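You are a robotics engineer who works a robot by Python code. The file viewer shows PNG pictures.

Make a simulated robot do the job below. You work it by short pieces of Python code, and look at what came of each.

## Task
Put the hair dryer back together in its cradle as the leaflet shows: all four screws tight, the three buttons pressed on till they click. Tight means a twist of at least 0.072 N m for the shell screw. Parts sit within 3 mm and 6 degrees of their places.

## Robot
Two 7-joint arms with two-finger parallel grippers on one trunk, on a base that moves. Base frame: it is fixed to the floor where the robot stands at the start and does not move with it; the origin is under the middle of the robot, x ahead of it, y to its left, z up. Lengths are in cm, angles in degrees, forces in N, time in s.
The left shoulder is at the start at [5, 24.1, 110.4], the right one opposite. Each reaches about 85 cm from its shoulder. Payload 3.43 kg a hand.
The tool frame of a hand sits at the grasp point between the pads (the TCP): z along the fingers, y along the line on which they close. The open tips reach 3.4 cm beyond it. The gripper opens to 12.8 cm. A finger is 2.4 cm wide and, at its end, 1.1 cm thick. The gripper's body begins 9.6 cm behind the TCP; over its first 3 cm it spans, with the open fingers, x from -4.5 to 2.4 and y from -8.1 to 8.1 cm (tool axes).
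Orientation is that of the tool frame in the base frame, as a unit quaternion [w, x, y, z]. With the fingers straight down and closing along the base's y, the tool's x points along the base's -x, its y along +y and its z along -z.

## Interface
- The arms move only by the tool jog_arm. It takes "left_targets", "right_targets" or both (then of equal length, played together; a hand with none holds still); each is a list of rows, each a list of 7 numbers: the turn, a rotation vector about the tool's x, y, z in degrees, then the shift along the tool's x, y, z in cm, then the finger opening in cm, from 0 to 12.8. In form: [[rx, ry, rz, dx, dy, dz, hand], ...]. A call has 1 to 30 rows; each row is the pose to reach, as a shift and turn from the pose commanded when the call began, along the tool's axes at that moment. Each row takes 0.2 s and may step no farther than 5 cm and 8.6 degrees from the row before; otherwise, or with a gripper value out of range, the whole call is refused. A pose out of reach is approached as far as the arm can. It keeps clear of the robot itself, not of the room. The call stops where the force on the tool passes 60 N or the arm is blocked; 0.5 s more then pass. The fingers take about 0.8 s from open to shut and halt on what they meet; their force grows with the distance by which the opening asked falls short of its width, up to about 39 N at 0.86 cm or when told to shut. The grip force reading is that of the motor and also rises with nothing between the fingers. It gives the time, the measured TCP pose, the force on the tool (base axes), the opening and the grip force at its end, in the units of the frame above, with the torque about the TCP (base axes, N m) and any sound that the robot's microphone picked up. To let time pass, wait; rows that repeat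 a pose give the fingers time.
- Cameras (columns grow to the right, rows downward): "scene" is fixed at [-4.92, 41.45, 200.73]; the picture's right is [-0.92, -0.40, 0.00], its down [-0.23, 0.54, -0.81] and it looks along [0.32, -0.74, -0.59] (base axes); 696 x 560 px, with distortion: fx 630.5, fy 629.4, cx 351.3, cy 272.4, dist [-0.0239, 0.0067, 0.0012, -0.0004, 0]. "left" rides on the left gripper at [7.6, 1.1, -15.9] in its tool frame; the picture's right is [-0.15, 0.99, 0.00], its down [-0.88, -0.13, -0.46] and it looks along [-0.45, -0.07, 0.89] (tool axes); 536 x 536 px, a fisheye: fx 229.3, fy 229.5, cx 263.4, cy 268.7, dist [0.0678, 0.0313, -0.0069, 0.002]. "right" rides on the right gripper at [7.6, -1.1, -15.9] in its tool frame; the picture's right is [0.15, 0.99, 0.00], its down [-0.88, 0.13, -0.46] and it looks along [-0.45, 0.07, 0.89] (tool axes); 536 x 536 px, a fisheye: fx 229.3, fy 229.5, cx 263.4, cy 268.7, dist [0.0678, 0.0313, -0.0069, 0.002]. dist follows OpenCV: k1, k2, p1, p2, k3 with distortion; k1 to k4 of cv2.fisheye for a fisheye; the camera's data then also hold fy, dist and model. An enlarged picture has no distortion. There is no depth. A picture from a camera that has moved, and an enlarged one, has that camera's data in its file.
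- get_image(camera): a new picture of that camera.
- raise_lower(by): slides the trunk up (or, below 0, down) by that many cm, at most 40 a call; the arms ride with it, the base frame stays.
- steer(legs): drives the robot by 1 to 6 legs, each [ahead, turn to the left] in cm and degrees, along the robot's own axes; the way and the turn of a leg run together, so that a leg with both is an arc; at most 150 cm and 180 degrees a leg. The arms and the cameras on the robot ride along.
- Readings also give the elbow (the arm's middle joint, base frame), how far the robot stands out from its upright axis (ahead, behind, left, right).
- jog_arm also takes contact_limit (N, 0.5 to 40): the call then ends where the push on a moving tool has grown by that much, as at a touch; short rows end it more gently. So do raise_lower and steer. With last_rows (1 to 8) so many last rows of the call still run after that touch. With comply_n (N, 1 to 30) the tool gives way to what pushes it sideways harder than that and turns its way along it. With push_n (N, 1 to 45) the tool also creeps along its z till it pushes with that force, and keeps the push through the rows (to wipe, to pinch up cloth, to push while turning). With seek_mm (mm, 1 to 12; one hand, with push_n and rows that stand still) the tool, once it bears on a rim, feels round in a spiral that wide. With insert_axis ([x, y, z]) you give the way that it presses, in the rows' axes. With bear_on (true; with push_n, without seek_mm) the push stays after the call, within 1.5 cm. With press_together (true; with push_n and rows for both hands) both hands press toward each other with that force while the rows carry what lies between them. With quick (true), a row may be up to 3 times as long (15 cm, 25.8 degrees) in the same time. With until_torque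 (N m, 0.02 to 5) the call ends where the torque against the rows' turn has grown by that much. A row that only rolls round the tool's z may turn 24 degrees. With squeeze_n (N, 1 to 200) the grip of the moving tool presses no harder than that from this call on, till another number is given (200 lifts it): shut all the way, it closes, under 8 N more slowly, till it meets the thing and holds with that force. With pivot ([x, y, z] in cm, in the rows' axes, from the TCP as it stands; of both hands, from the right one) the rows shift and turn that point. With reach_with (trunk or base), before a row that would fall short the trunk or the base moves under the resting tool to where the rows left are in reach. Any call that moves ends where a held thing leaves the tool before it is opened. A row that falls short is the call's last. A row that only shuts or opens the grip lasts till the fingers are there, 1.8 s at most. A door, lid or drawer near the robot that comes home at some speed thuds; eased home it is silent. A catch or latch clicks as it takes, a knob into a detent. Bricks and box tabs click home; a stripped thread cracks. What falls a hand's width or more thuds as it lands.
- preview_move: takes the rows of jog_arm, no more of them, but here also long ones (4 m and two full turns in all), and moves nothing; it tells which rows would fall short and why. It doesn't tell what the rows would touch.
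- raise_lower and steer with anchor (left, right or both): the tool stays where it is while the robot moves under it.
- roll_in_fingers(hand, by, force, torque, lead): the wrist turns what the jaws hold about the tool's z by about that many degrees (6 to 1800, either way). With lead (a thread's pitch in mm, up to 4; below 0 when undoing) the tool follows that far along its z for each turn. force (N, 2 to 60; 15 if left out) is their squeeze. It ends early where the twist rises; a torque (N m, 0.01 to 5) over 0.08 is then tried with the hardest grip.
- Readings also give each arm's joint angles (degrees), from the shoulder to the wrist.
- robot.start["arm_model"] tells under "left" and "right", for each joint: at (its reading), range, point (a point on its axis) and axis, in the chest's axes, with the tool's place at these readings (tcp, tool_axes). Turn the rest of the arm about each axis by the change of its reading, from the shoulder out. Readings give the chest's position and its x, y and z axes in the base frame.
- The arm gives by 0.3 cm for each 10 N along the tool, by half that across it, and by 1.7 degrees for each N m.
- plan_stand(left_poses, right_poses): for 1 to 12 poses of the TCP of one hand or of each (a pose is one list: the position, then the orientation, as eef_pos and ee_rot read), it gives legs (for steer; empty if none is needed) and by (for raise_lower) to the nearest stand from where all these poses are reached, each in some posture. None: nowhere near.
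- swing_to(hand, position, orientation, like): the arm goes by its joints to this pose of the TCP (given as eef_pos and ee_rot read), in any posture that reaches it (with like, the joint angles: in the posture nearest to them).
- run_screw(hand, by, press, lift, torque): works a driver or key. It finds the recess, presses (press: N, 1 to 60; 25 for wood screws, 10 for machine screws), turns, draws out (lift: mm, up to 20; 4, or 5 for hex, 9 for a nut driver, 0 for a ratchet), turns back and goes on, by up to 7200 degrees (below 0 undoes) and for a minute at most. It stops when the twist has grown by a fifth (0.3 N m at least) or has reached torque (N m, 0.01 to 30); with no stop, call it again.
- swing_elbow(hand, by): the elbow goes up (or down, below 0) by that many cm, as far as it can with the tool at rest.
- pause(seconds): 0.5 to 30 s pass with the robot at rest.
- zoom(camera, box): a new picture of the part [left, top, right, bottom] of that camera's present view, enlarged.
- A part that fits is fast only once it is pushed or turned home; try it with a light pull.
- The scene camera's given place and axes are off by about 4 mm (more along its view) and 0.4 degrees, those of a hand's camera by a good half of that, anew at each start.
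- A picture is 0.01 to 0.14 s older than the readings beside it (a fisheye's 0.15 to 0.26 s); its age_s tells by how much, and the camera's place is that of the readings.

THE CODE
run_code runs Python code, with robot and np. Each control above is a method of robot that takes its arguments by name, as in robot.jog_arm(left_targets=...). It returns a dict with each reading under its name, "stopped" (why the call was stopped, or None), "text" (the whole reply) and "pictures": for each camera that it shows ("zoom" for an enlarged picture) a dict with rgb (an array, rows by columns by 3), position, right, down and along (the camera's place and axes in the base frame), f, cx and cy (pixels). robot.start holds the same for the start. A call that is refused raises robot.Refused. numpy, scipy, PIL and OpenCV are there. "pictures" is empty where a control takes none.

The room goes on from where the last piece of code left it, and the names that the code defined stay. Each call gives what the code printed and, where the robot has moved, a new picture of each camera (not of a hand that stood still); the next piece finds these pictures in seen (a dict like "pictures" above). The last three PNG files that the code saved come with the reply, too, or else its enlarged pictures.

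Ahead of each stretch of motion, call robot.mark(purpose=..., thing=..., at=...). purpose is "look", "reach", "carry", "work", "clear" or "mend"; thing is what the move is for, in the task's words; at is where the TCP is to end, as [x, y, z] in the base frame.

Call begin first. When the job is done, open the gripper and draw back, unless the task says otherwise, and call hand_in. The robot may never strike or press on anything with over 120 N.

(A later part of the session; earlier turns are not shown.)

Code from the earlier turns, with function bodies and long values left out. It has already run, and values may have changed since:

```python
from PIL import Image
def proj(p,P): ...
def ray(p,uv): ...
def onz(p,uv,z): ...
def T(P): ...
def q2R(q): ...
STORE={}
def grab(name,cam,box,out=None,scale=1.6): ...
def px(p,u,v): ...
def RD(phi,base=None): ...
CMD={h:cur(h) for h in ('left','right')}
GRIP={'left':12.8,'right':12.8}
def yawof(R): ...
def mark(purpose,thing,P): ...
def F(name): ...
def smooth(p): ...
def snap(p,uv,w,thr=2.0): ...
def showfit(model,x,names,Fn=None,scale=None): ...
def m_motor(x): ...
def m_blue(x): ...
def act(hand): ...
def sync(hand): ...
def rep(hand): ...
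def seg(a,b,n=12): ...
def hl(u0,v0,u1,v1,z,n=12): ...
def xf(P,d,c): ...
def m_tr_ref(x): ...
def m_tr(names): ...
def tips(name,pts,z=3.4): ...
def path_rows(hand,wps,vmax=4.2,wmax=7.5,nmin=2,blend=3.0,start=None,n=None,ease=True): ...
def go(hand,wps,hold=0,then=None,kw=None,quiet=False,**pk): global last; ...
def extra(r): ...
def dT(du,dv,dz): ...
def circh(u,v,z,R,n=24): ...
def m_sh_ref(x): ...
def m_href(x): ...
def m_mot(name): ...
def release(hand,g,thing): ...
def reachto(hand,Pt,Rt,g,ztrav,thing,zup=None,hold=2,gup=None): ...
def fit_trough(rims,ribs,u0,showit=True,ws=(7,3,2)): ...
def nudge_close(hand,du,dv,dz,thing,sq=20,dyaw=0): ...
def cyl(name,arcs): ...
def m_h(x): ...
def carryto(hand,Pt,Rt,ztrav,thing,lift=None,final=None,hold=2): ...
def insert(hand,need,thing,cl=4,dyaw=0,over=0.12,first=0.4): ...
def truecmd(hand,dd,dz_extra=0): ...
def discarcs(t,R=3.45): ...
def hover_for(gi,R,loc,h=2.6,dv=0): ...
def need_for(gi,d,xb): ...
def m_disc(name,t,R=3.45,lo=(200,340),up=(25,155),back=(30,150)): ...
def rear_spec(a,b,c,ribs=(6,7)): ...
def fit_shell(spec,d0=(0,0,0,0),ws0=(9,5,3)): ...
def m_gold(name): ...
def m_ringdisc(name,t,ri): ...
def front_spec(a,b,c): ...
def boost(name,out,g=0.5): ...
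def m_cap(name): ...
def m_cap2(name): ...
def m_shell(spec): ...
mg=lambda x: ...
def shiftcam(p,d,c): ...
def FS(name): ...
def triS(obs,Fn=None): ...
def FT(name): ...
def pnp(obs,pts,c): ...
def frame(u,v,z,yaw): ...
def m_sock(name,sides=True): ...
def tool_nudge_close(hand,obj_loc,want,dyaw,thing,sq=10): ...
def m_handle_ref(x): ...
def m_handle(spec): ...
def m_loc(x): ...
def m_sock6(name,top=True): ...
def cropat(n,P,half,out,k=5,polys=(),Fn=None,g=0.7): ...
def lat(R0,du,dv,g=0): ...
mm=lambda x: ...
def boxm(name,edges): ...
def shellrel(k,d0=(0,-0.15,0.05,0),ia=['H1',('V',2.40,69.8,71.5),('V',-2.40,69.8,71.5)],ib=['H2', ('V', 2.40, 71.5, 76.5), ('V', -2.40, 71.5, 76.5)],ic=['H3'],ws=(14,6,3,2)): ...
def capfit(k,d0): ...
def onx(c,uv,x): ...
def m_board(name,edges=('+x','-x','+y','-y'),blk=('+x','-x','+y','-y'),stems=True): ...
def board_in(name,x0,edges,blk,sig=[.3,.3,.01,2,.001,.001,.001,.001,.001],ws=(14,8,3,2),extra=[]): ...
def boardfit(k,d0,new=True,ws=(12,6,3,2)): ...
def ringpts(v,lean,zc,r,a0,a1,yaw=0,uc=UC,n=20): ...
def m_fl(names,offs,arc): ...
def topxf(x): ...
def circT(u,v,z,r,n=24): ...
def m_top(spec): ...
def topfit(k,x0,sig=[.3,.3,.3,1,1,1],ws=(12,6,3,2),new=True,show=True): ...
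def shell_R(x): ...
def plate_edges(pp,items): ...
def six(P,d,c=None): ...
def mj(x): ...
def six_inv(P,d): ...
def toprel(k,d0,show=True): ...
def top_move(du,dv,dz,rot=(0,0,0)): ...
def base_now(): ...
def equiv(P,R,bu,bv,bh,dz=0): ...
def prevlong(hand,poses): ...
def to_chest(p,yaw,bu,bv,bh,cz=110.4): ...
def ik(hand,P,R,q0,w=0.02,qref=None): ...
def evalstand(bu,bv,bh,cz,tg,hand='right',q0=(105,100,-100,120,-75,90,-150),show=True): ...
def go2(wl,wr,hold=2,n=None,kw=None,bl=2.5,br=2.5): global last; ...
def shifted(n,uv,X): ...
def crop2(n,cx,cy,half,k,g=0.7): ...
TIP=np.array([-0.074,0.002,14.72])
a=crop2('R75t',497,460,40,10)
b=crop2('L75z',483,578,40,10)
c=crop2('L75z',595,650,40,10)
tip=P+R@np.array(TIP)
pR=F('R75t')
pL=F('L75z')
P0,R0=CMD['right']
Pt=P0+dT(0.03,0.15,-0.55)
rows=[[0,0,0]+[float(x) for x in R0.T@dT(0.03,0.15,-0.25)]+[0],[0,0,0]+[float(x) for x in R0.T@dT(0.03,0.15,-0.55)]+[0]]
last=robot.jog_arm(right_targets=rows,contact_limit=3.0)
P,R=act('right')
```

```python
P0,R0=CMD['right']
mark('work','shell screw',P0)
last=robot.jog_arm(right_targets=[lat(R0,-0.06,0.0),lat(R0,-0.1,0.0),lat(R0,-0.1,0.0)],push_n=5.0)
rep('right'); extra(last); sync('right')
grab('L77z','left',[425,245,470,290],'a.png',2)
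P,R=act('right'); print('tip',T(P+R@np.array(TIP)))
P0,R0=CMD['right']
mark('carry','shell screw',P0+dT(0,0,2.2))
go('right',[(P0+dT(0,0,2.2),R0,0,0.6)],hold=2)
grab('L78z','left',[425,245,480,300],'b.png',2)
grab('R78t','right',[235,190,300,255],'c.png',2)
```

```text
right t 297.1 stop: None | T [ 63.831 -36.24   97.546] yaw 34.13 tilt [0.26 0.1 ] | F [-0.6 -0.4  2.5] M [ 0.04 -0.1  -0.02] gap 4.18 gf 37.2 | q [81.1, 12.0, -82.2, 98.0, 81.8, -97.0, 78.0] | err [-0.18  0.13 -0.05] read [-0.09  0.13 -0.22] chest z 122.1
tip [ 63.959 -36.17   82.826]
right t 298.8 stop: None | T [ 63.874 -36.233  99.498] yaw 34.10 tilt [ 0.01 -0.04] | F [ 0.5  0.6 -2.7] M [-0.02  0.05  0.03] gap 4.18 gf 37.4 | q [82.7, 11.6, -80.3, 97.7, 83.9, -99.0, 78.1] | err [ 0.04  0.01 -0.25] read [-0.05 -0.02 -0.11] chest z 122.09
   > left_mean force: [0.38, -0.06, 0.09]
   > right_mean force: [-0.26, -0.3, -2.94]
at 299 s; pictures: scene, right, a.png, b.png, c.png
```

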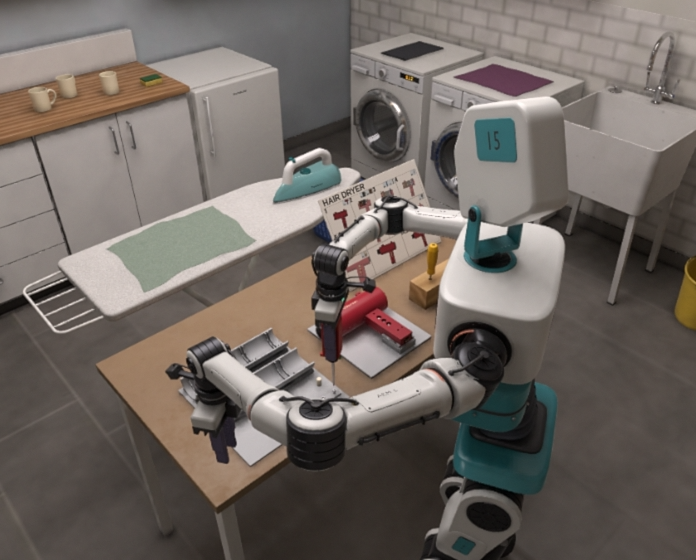

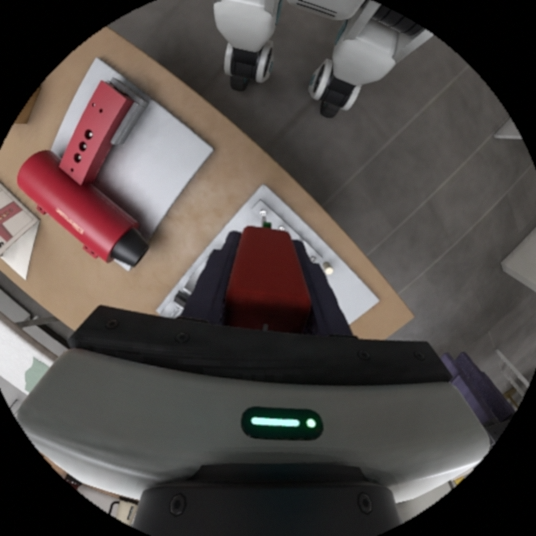

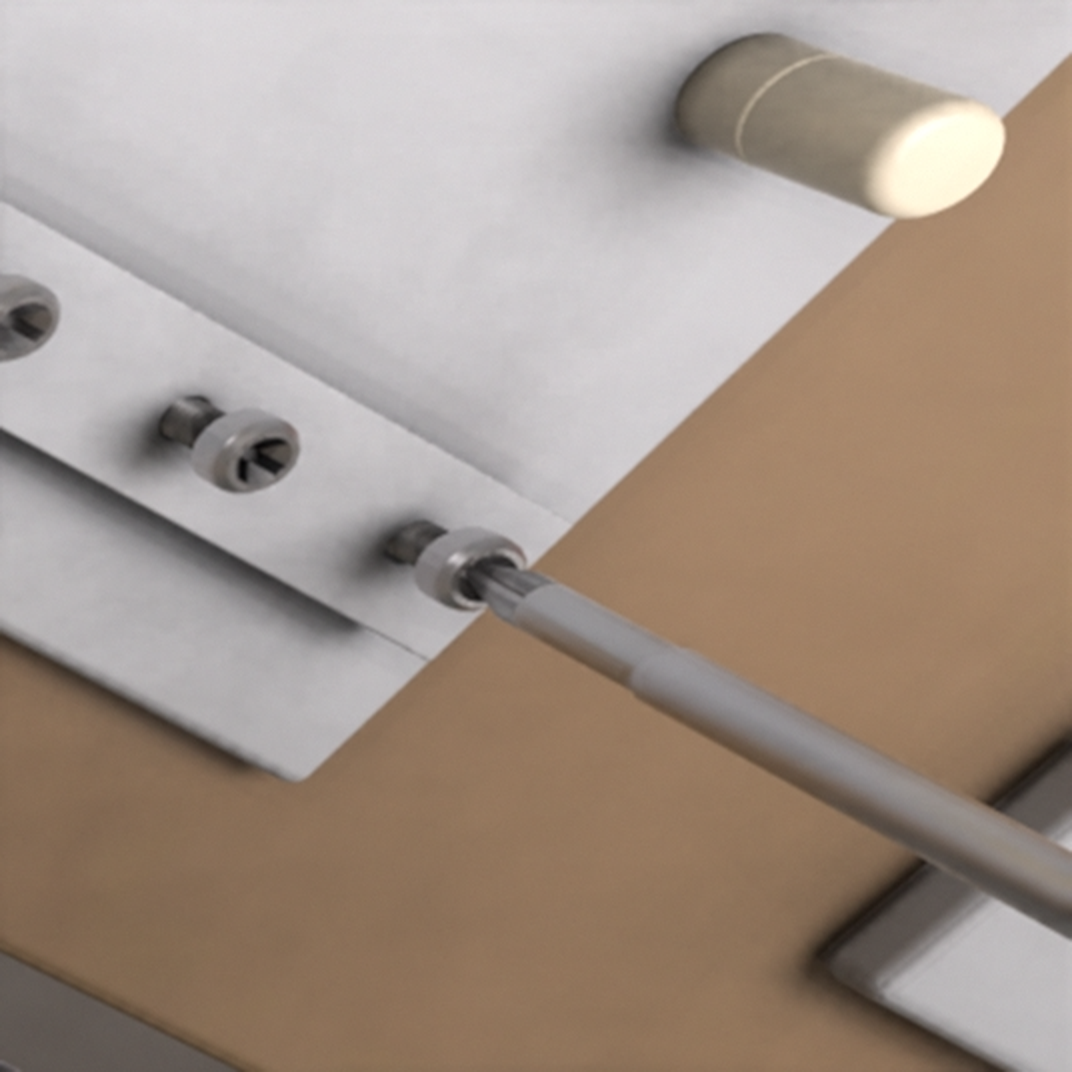

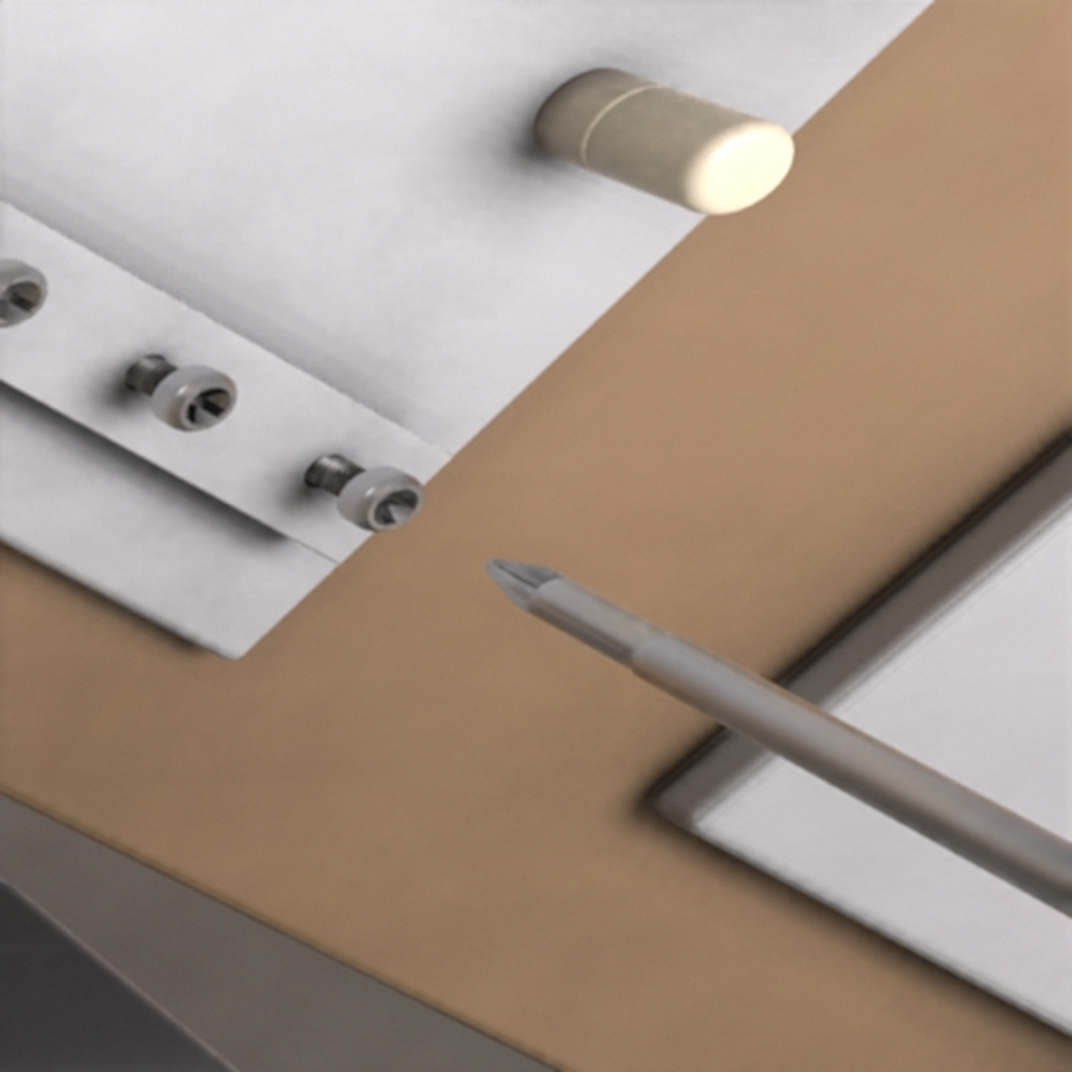

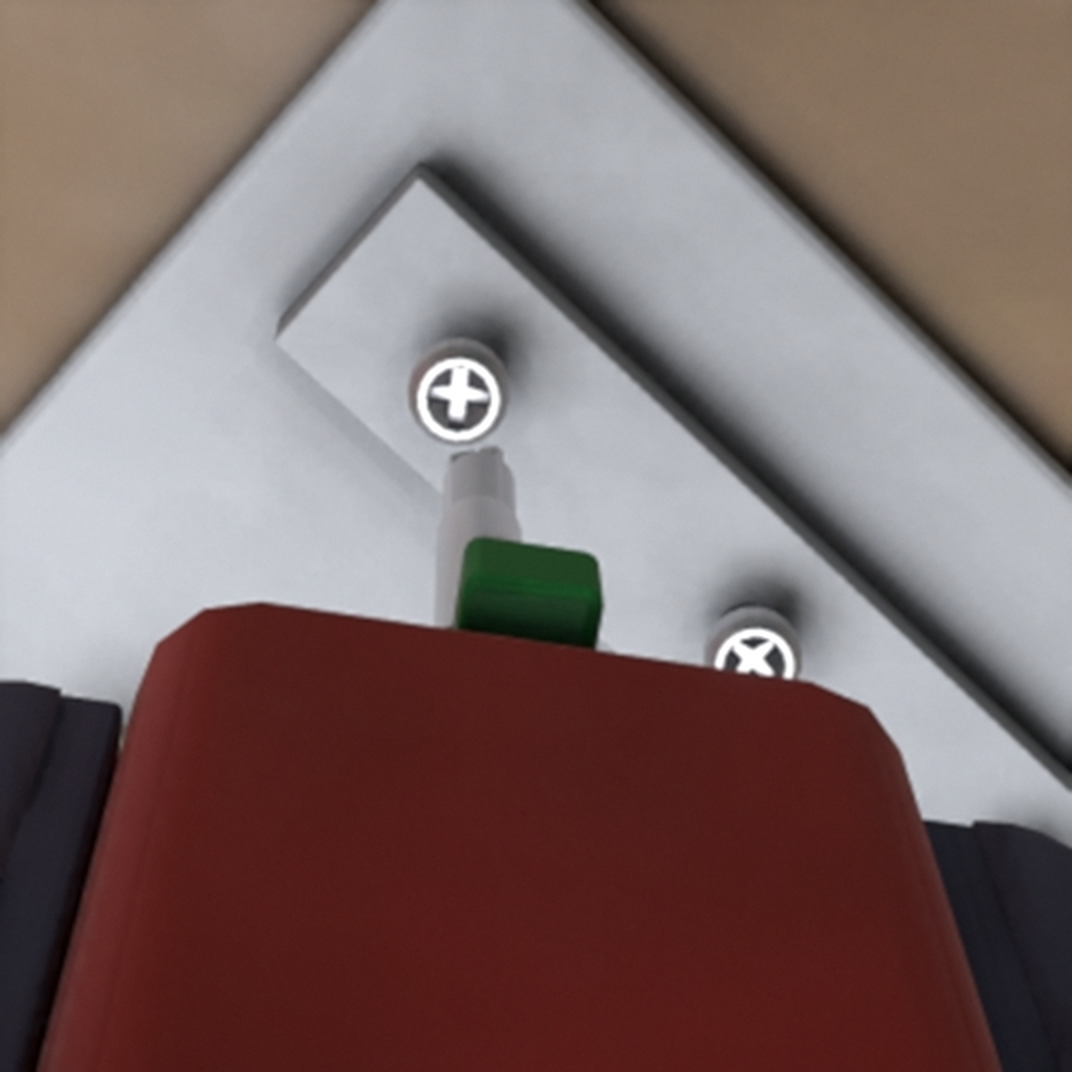

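```python
print(list(STORE.keys()))
a=crop2('R78t',470,430,45,9); 
ks=[k for k in STORE if k.startswith('R7') or k.startswith('L7')]
print([(k,STORE[k]['scale'],round(STORE[k]['f'])) for k in ks])
Image.fromarray(np.hstack([a,crop2('R78t',752,655,45,9)])).save('a.png')
Image.fromarray(np.hstack([crop2('L78z',530,585,30,13),crop2('L77z',500,585,30,13)])).save('b.png')
```

```text
['L1cr', 'L1tray', 'R1cr', 'L1bar', 'L1han', 'L1tr1', 'L1tr2', 'L1sm1', 'L1sm2', 'L1drv', 'R1drv', 'R1tray', 'S1tray', 'S1top', 'S1drv', 'R0cr', 'R0sm', 'L0tray', 'S0top', 'S0tr', 'S0sm', 'S0drv', 'S0cr', 'L2motor', 'L2blue', 'L2noz', 'L2heat', 'L2sm1', 'L2sm2', 'L2top', 'L2all', 'S2cr', 'S2leaf9', 'L2fa', 'L2fb', 'L2fc', 'R2fa', 'R2fb', 'R2fc', 'L3a', 'L3b', 'L3sm1', 'L3sm2', 'L3noz', 'L3a2', 'L3b2', 'L4a', 'L4b', 'L5a', 'L5b', 'L5c', 'L6a', 'L6b', 'L6c', 'L7a', 'L7b', 'L7top', 'L7sm', 'L7pcb', 'L8a', 'L8b', 'L9a', 'L10a', 'L10b', 'L10c', 'L11a', 'L11b', 'L11c', 'L12a', 'L12b', 'L12sm', 'L12sm2', 'L12noz', 'L13a', 'L14a', 'L14b', 'L14c', 'L15a', 'L15b', 'L15c', 'L16a', 'L16b', 'L16pcb', 'L16ring', 'L17a', 'L17b', 'L17c', 'L18c', 'L19a', 'L19b', 'L19c', 'L19d', 'L20a', 'L20b', 'L20c', 'L20d', 'L21a', 'L21b', 'L21top', 'L22a', 'L22c', 'L23a', 'L23b', 'L23c', 'L24a', 'L24b', 'L24c', 'L25a', 'L25b', 'L25top', 'L26a', 'L26b', 'L26c', 'L27c', 'L28a', 'L28b', 'L28c', 'L29a', 'L29b', 'L29c', 'L30a', 'L30top', 'L30cr', 'L31a', 'L31c', 'L32c', 'L33a', 'L33b', 'L33c', 'L33d', 'L34a', 'L34b', 'L34c', 'L35a', 'L35b', 'S35cr', 'L36a', 'L36b', 'L37a', 'L37b', 'L37c', 'L38a', 'L38b', 'S38a', 'L38c', 'L39a', 'L39b', 'L39c', 'L40a', 'L40b', 'L40c', 'L41a', 'L41b', 'L41c', 'L42a', 'L42b', 'L42c', 'L43a', 'L43b', 'L43c', 'L44a', 'L44b', 'L44c', 'L45a', 'L45b', 'L45pcb', 'S45cr', 'L46a', 'L47a', 'L47b', 'L47c', 'L48a',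 'L48b', 'L48c', 'L49a', 'L49b', 'L49c', 'L50a', 'L50b', 'L50c', 'L51a', 'L51b', 'L51c', 'L52a', 'S52cr', 'L53a', 'L54a', 'L54b', 'L54c', 'L55a', 'L55b', 'L55c', 'L56a', 'L56b', 'L56c', 'L57a', 'L57b', 'L57c', 'S57body', 'S57top', 'L58a', 'L58c', 'L58d', 'L58e', 'L58f', 'L58g', 'L59drv', 'R59drv', 'L59leaf', 'R59tray', 'L59c', 'L60a', 'L60c', 'L60d', 'L60e', 'L61a', 'L61d', 'L61e', 'L62c', 'L62a', 'L62d', 'L62e', 'L62p', 'L62q', 'L62r', 'L62s', 'L63a', 'L63d', 'L63e', 'L63p', 'L63q', 'L63r', 'L63s', 'L64a', 'L64d', 'L64e', 'L64p', 'L64q', 'L64r', 'L64s', 'L64z', 'L65a', 'L65d', 'L65e', 'L65p', 'L65q', 'L65r', 'L65s', 'L65z', 'L65drv', 'R65drv', 'S65leaf', 'L66c', 'L66drv', 'R66drv', 'R66cr', 'L67s', 'L67cr', 'R67drv', 'R67cr', 'R68a', 'R68f', 'R68g', 'R68cr', 'R69a', 'S69drv', 'S69cr', 'L69s', 'R70a', 'R70b', 'R70t', 'R71t', 'L71s', 'R71a', 'L71z', 'R72t', 'L72z', 'R73t', 'L73z', 'L73y', 'R73y', 'S73', 'R74t', 'L74z', 'R75t', 'L75z', 'R75o', 'R76t', 'L76z', 'L77z', 'L78z', 'R78t']
[('L7a', 2, 700), ('L7b', 2, 414), ('L7top', 2, 217), ('L7sm', 2, 285), ('L7pcb', 2, 771), ('R70a', 2, 876), ('R70b', 2, 540), ('R70t', 2, 2000), ('R71t', 2, 1807), ('L71s', 2, 851), ('R71a', 2, 692), ('L71z', 2, 1628), ('R72t', 2, 1807), ('L72z', 2, 1628), ('R73t', 2, 1807), ('L73z', 2, 1628), ('L73y', 2, 2000), ('R73y', 2, 2000), ('R74t', 2, 1807), ('L74z', 2, 1628), ('R75t', 2, 1807), ('L75z', 2, 1628), ('R75o', 2, 465), ('R76t', 2, 1807), ('L76z', 2, 1628), ('L77z', 2, 1628), ('L78z', 2, 1285), ('R78t', 2, 1807)]
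at 299 s; pictures: a.png, b.png
```

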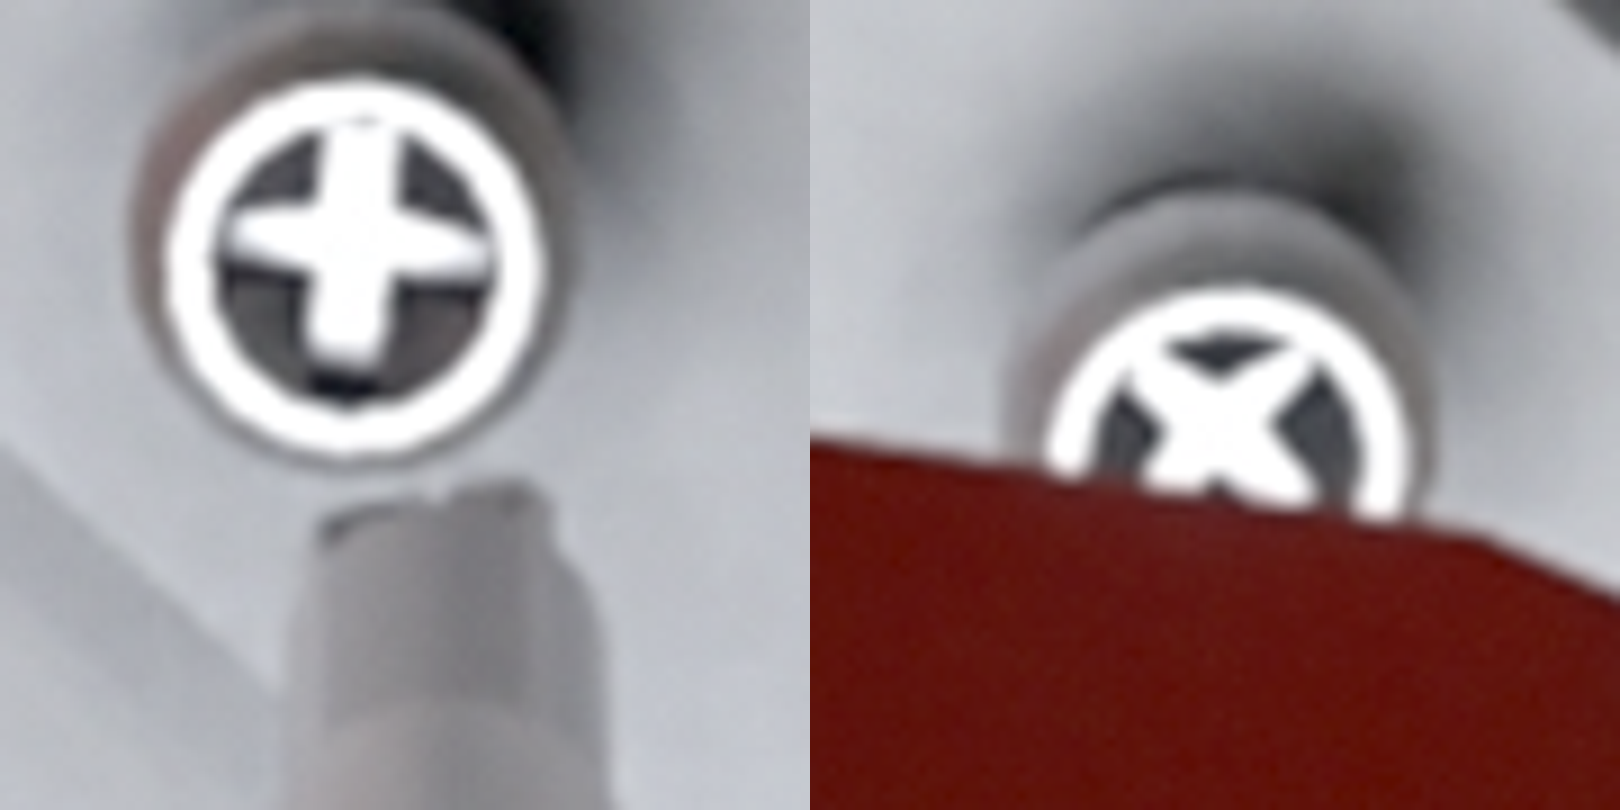

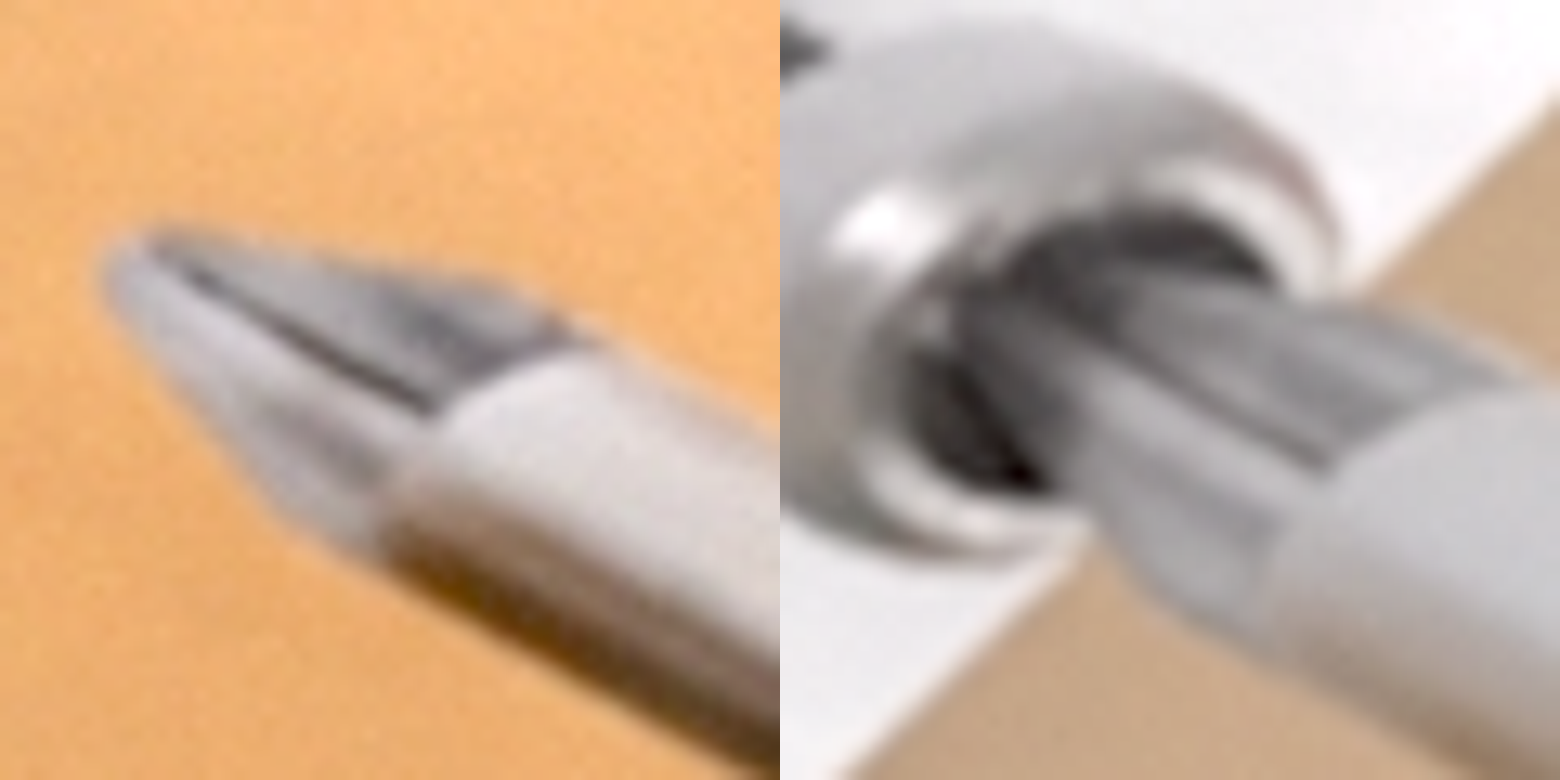

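```python
def big(n,k=1.5): 
    im=Image.fromarray(STORE[n]['rgb']); return np.array(im.resize((int(im.width*k),int(im.height*k)),Image.BICUBIC))
Image.fromarray(np.hstack([big('R72t'),big('L72z')])).save('a.png')
Image.fromarray(np.hstack([big('L59leaf'),big('R66drv')])).save('b.png')
Image.fromarray(np.hstack([big('R67drv'),big('R68a')])).save('c.png')
```

```text
at 299 s; pictures: a.png, b.png, c.png
```

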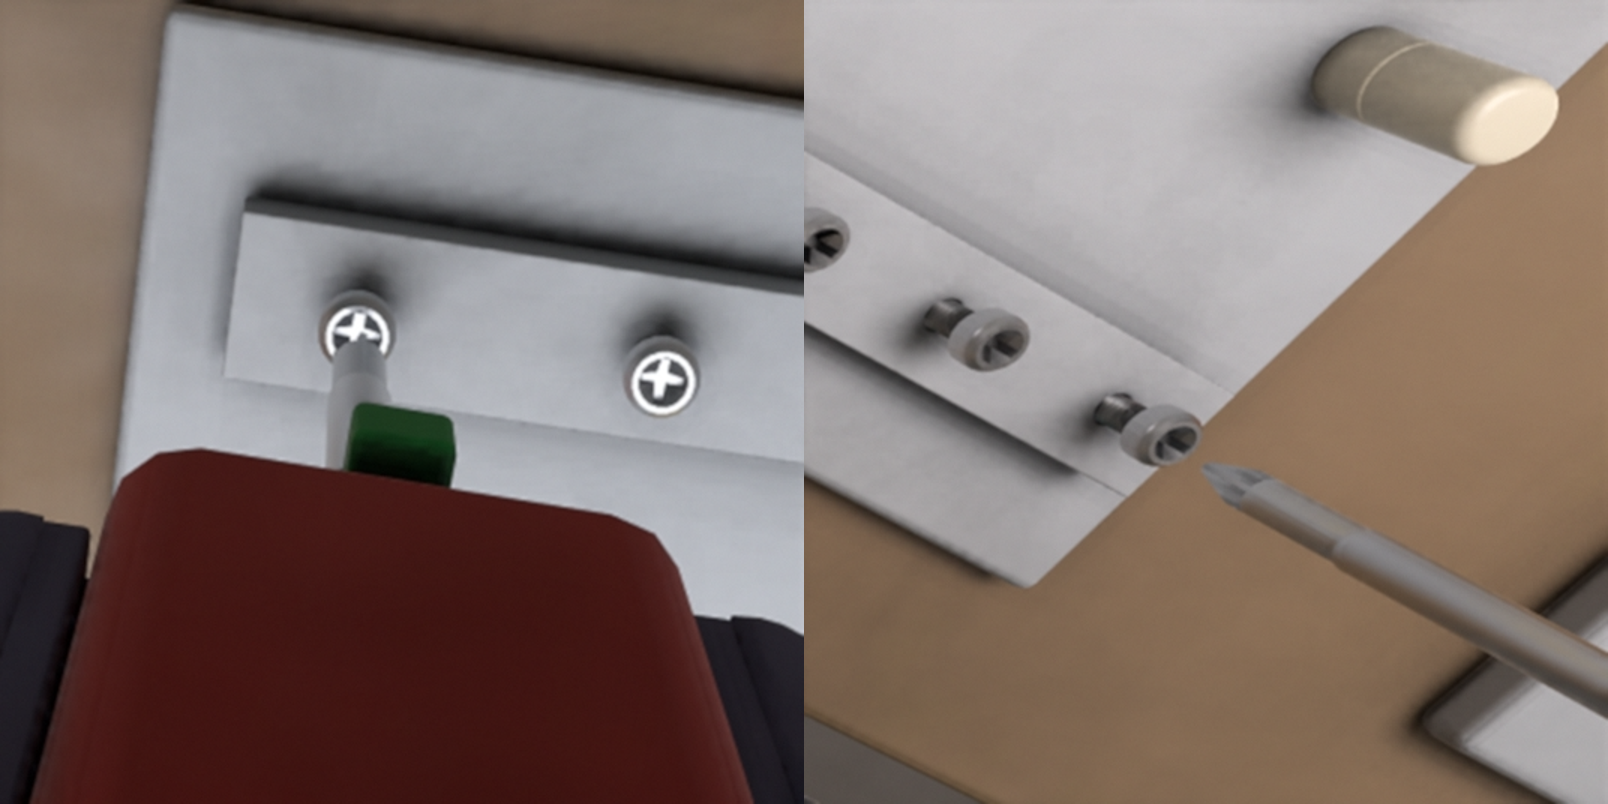

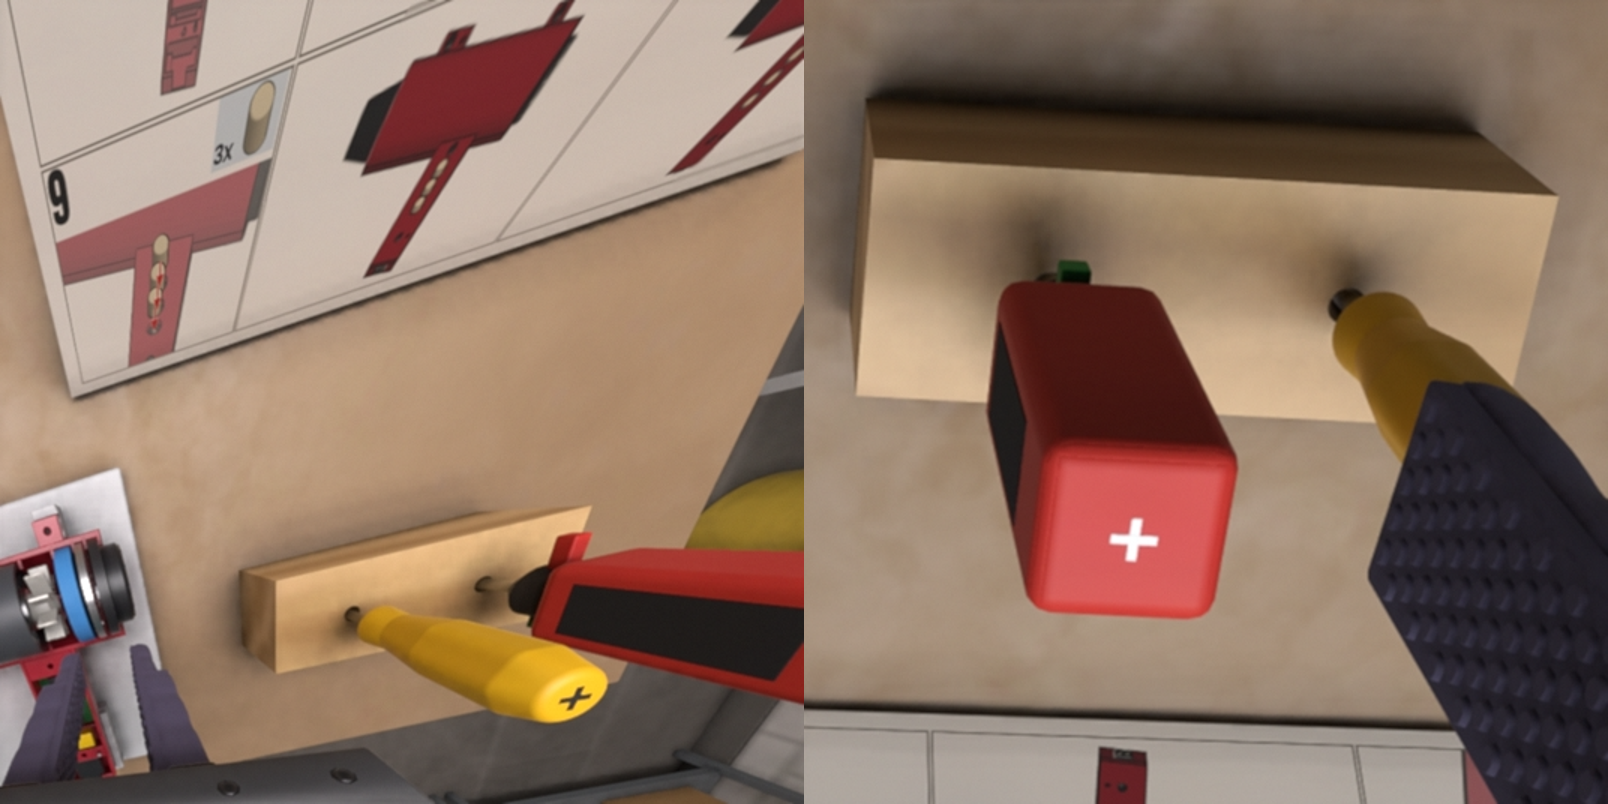

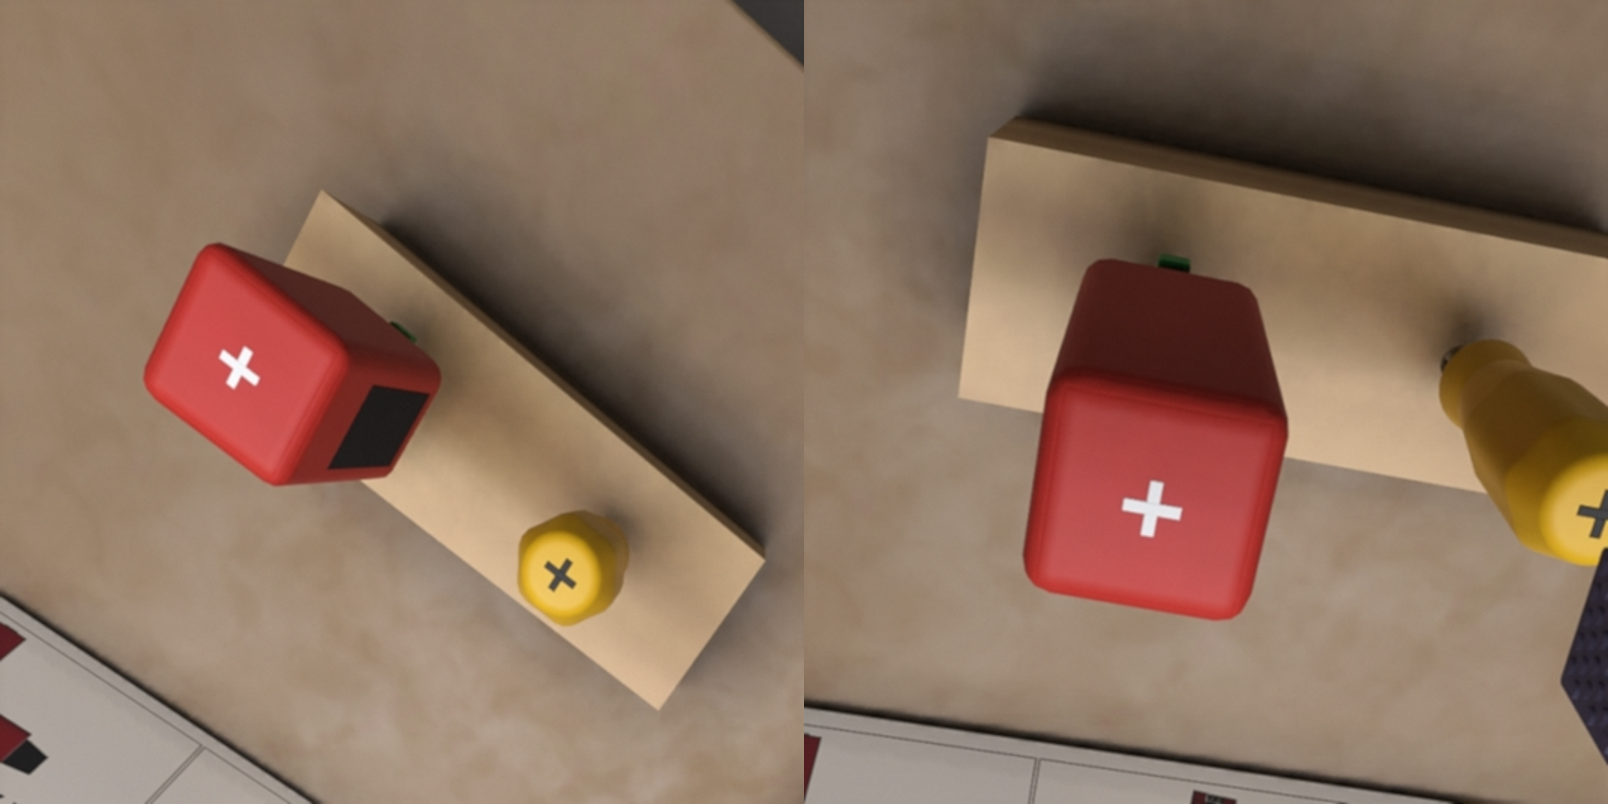

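```python
p7=F('L77z'); p8=F('L78z'); print('cam',T(p7['position']))
def onv(p,uv,v):
    d=T(ray(p,uv)); c=T(p['position']); t=(v-c[1])/d[1]; return c+t*d
n8=onv(p8,(268.2-0.5,293.5-0.5),-36.3); t8=onv(p8,(244.1-0.5,281.6-0.5),-36.3)
n7=onv(p7,(262.3-0.5,298.2-0.5),-36.3); r7=onv(p7,(245-0.5,289.3-0.5),-36.3)
print('notch8',n8,'tip8',t8,'len',n8[2]-t8[2]); print('notch7',n7,'ring7',r7,'tip depth',r7[2]-(n7[2]-(n8[2]-t8[2])))
Image.fromarray(np.hstack([crop2('L77z',490,578,34,12),crop2('L77z',250,455,34,12)])).save('a.png')
Image.fromarray(np.hstack([crop2('L76z',495,582,34,12),crop2('L78z',385,500,27,15)[:816,:816] if False else crop2('L78z',385,500,34,12)])).save('b.png')
```

```text
cam [ 63.909   2.447 114.581]
notch8 [ 64.018 -36.3    85.191] tip8 [ 63.989 -36.3    84.5  ] len 0.6908423757218145
notch7 [ 64.1   -36.3    83.226] ring7 [ 64.091 -36.3    82.791] tip depth 0.25536623394447133
at 299 s; pictures: a.png, b.png
```

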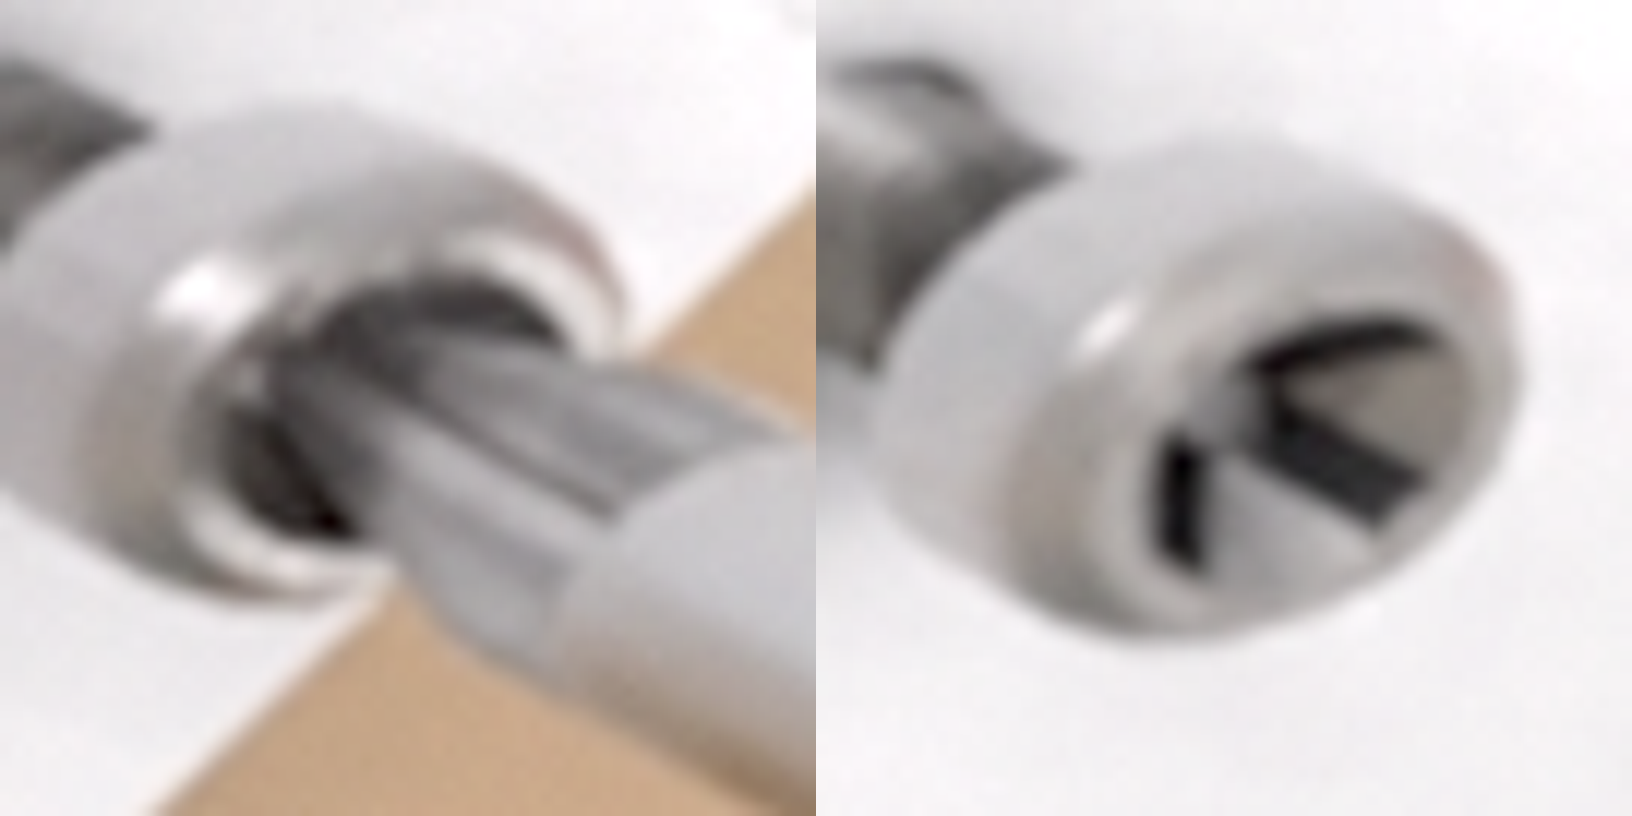

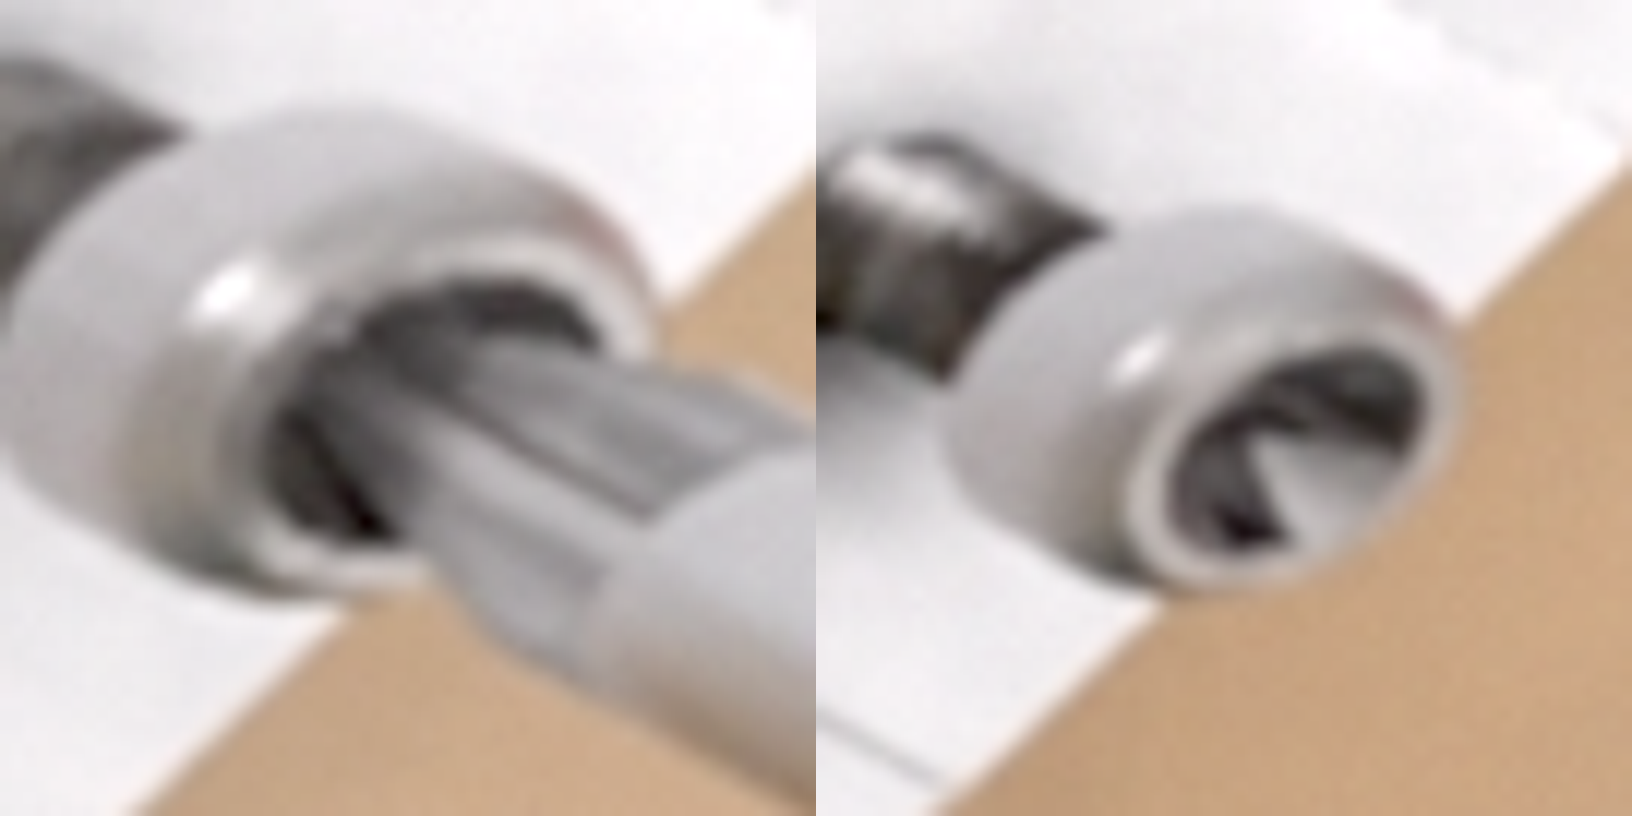

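```python
up=onv(p8,(235+500/13-0.5,262+285/13-0.5),-36.3); lo=onv(p8,(235+290/13-0.5,262+510/13-0.5),-36.3); print(up,lo)
el=np.arctan2(114.58-85,2.447+36.3); du=up[0]-lo[0]; dv=-(up[2]-lo[2])/np.tan(el); print('wing vec',du/2,dv/2,np.degrees(np.arctan2(dv,du)))
pR=F('R78t')
def Rp(x,y,z): return T(onz(pR,(470//2-45+x/9-0.5,430//2-45+y/9-0.5),z))
a1=Rp(365,125,82.55); a2=Rp(345,370,82.55); b1=Rp(232,232,82.55); b2=Rp(487,255,82.55)
print('slots',np.degrees(np.arctan2(*(a2-a1)[1::-1])),np.degrees(np.arctan2(*(b2-b1)[1::-1])))
print('ring',Rp(353,270,82.86),'r',np.linalg.norm(Rp(218,265,82.86)-Rp(495,275,82.86))/2)
P,R=act('right'); print('tip',T(P+R@np.array(TIP)),'cmd',T(CMD['right'][0]),'act',T(P))
print('head L',onv(p8,(385//2-34+(1300-816)/12-0.5,500//2-34+455/12-0.5),-36.3),'tip L',t8)
Image.fromarray(np.hstack([crop2('L72z',575,640,34,12),crop2('L73z',580,640,34,12)])).save('a.png')
print(STORE['L78z'].keys(), STORE['L78z']['cx'],STORE['L78z']['cy'])
```

```text
[ 64.282 -36.3    85.094] [ 63.726 -36.3    85.147]
wing vec 0.2780117657805299 0.0346699132997691 7.108466073078504
slots 37.92955368906453 127.5508411852469
ring [ 64.041 -36.385  82.86 ] r 0.27329350741500474
tip [ 63.938 -36.199  84.778] cmd [ 63.831 -36.24   99.746] act [ 63.874 -36.233  99.498]
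head L [ 64.044 -36.3    83.005] tip L [ 63.989 -36.3    84.5  ]
dict_keys(['position', 'right', 'down', 'along', 'f', 'cx', 'cy', 'age_s', 'rgb', 'cam', 'tcp', 'R', 'scale']) -1037.4 240.3
at 299 s; pictures: a.png
```

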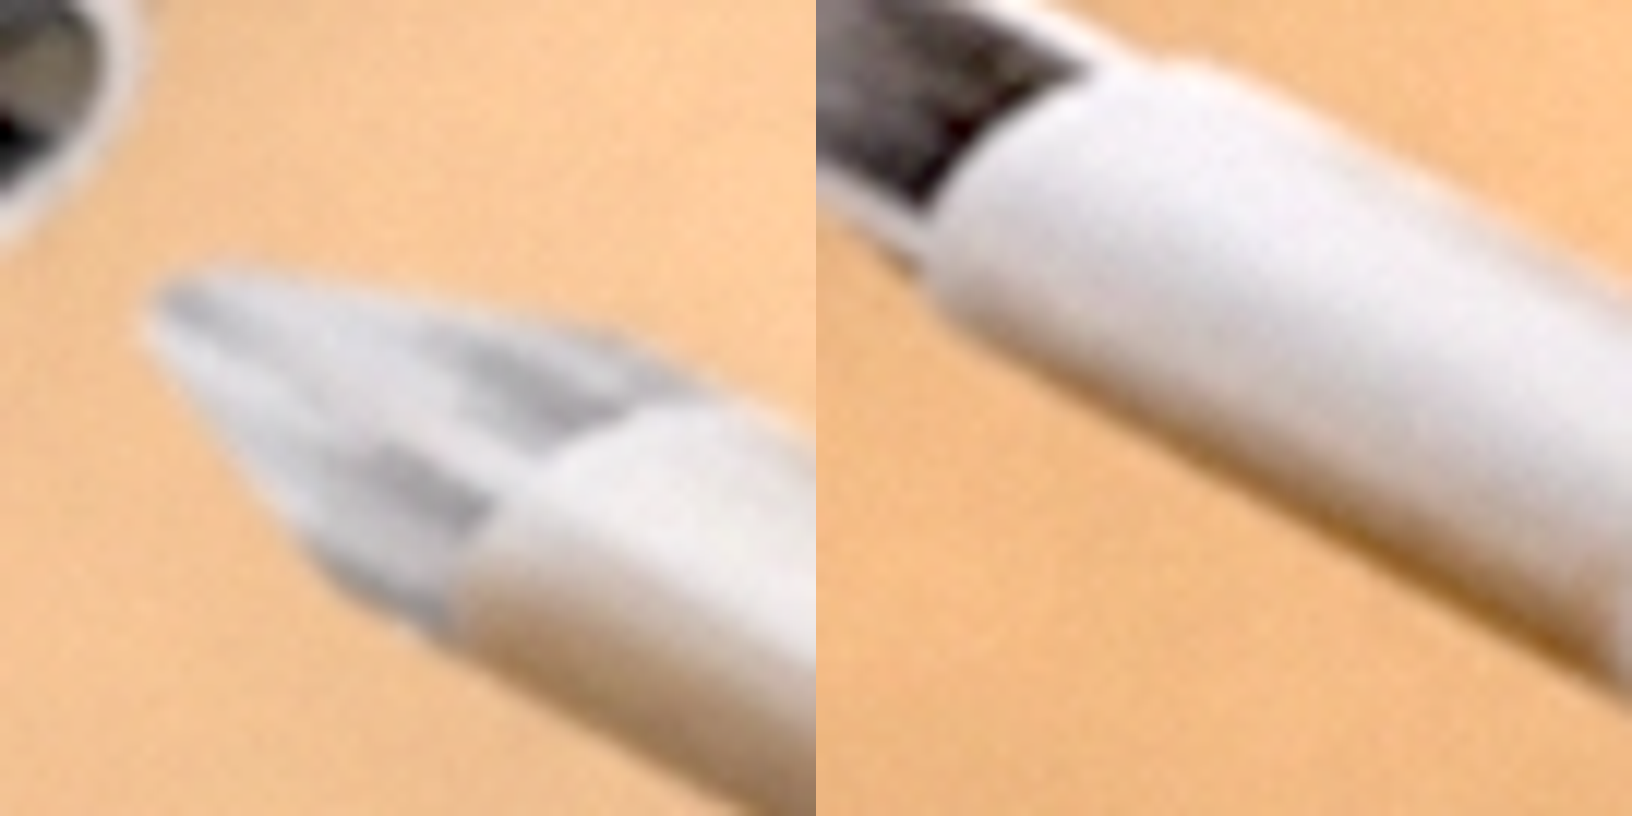

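```python
TIP=np.array(TIP)
def tipnow():
    P,R=act('right'); return P+R@TIP
P0,R0=CMD['right']; Pa,Ra=act('right')
R1=RD(62.0)
tgt=tipnow()+dT(0.08,-0.2,-1.25)
Pt=tgt-R1@TIP+(P0-Pa)*np.array([1,1,0])
mark('mend','shell screw',Pt)
go('right',[(Pt,R1,0)],hold=2)
print('tip',T(tipnow()))
grab('L79z','left',[425,245,470,290],'a.png',2)
grab('R79t','right',[235,190,300,255],'b.png',2)
Image.fromarray(np.hstack([crop2('L79z',540,615,60,7),crop2('R79t',480,460,60,7)])).save('c.png')
```

```text
right t 300.5 stop: None | T [ 64.008 -36.641  97.814] yaw 61.67 tilt [-0.17 -0.06] | F [-0.1  0.1 -4.3] M [ 0.01  0.01 -0.03] gap 4.18 gf 36.6 | q [81.6, 12.4, -82.0, 97.9, 82.8, -97.2, 50.0] | err [ 0.07 -0.17 -0.43] read [ 0.01  0.24 -0.12] chest z 122.09
   > left_mean force: [0.08, -0.06, -0.28]
   > right_mean force: [0.27, -0.17, -3.34]
tip [ 63.998 -36.591  83.094]
at 301 s; pictures: scene, right, a.png, b.png, c.png
```

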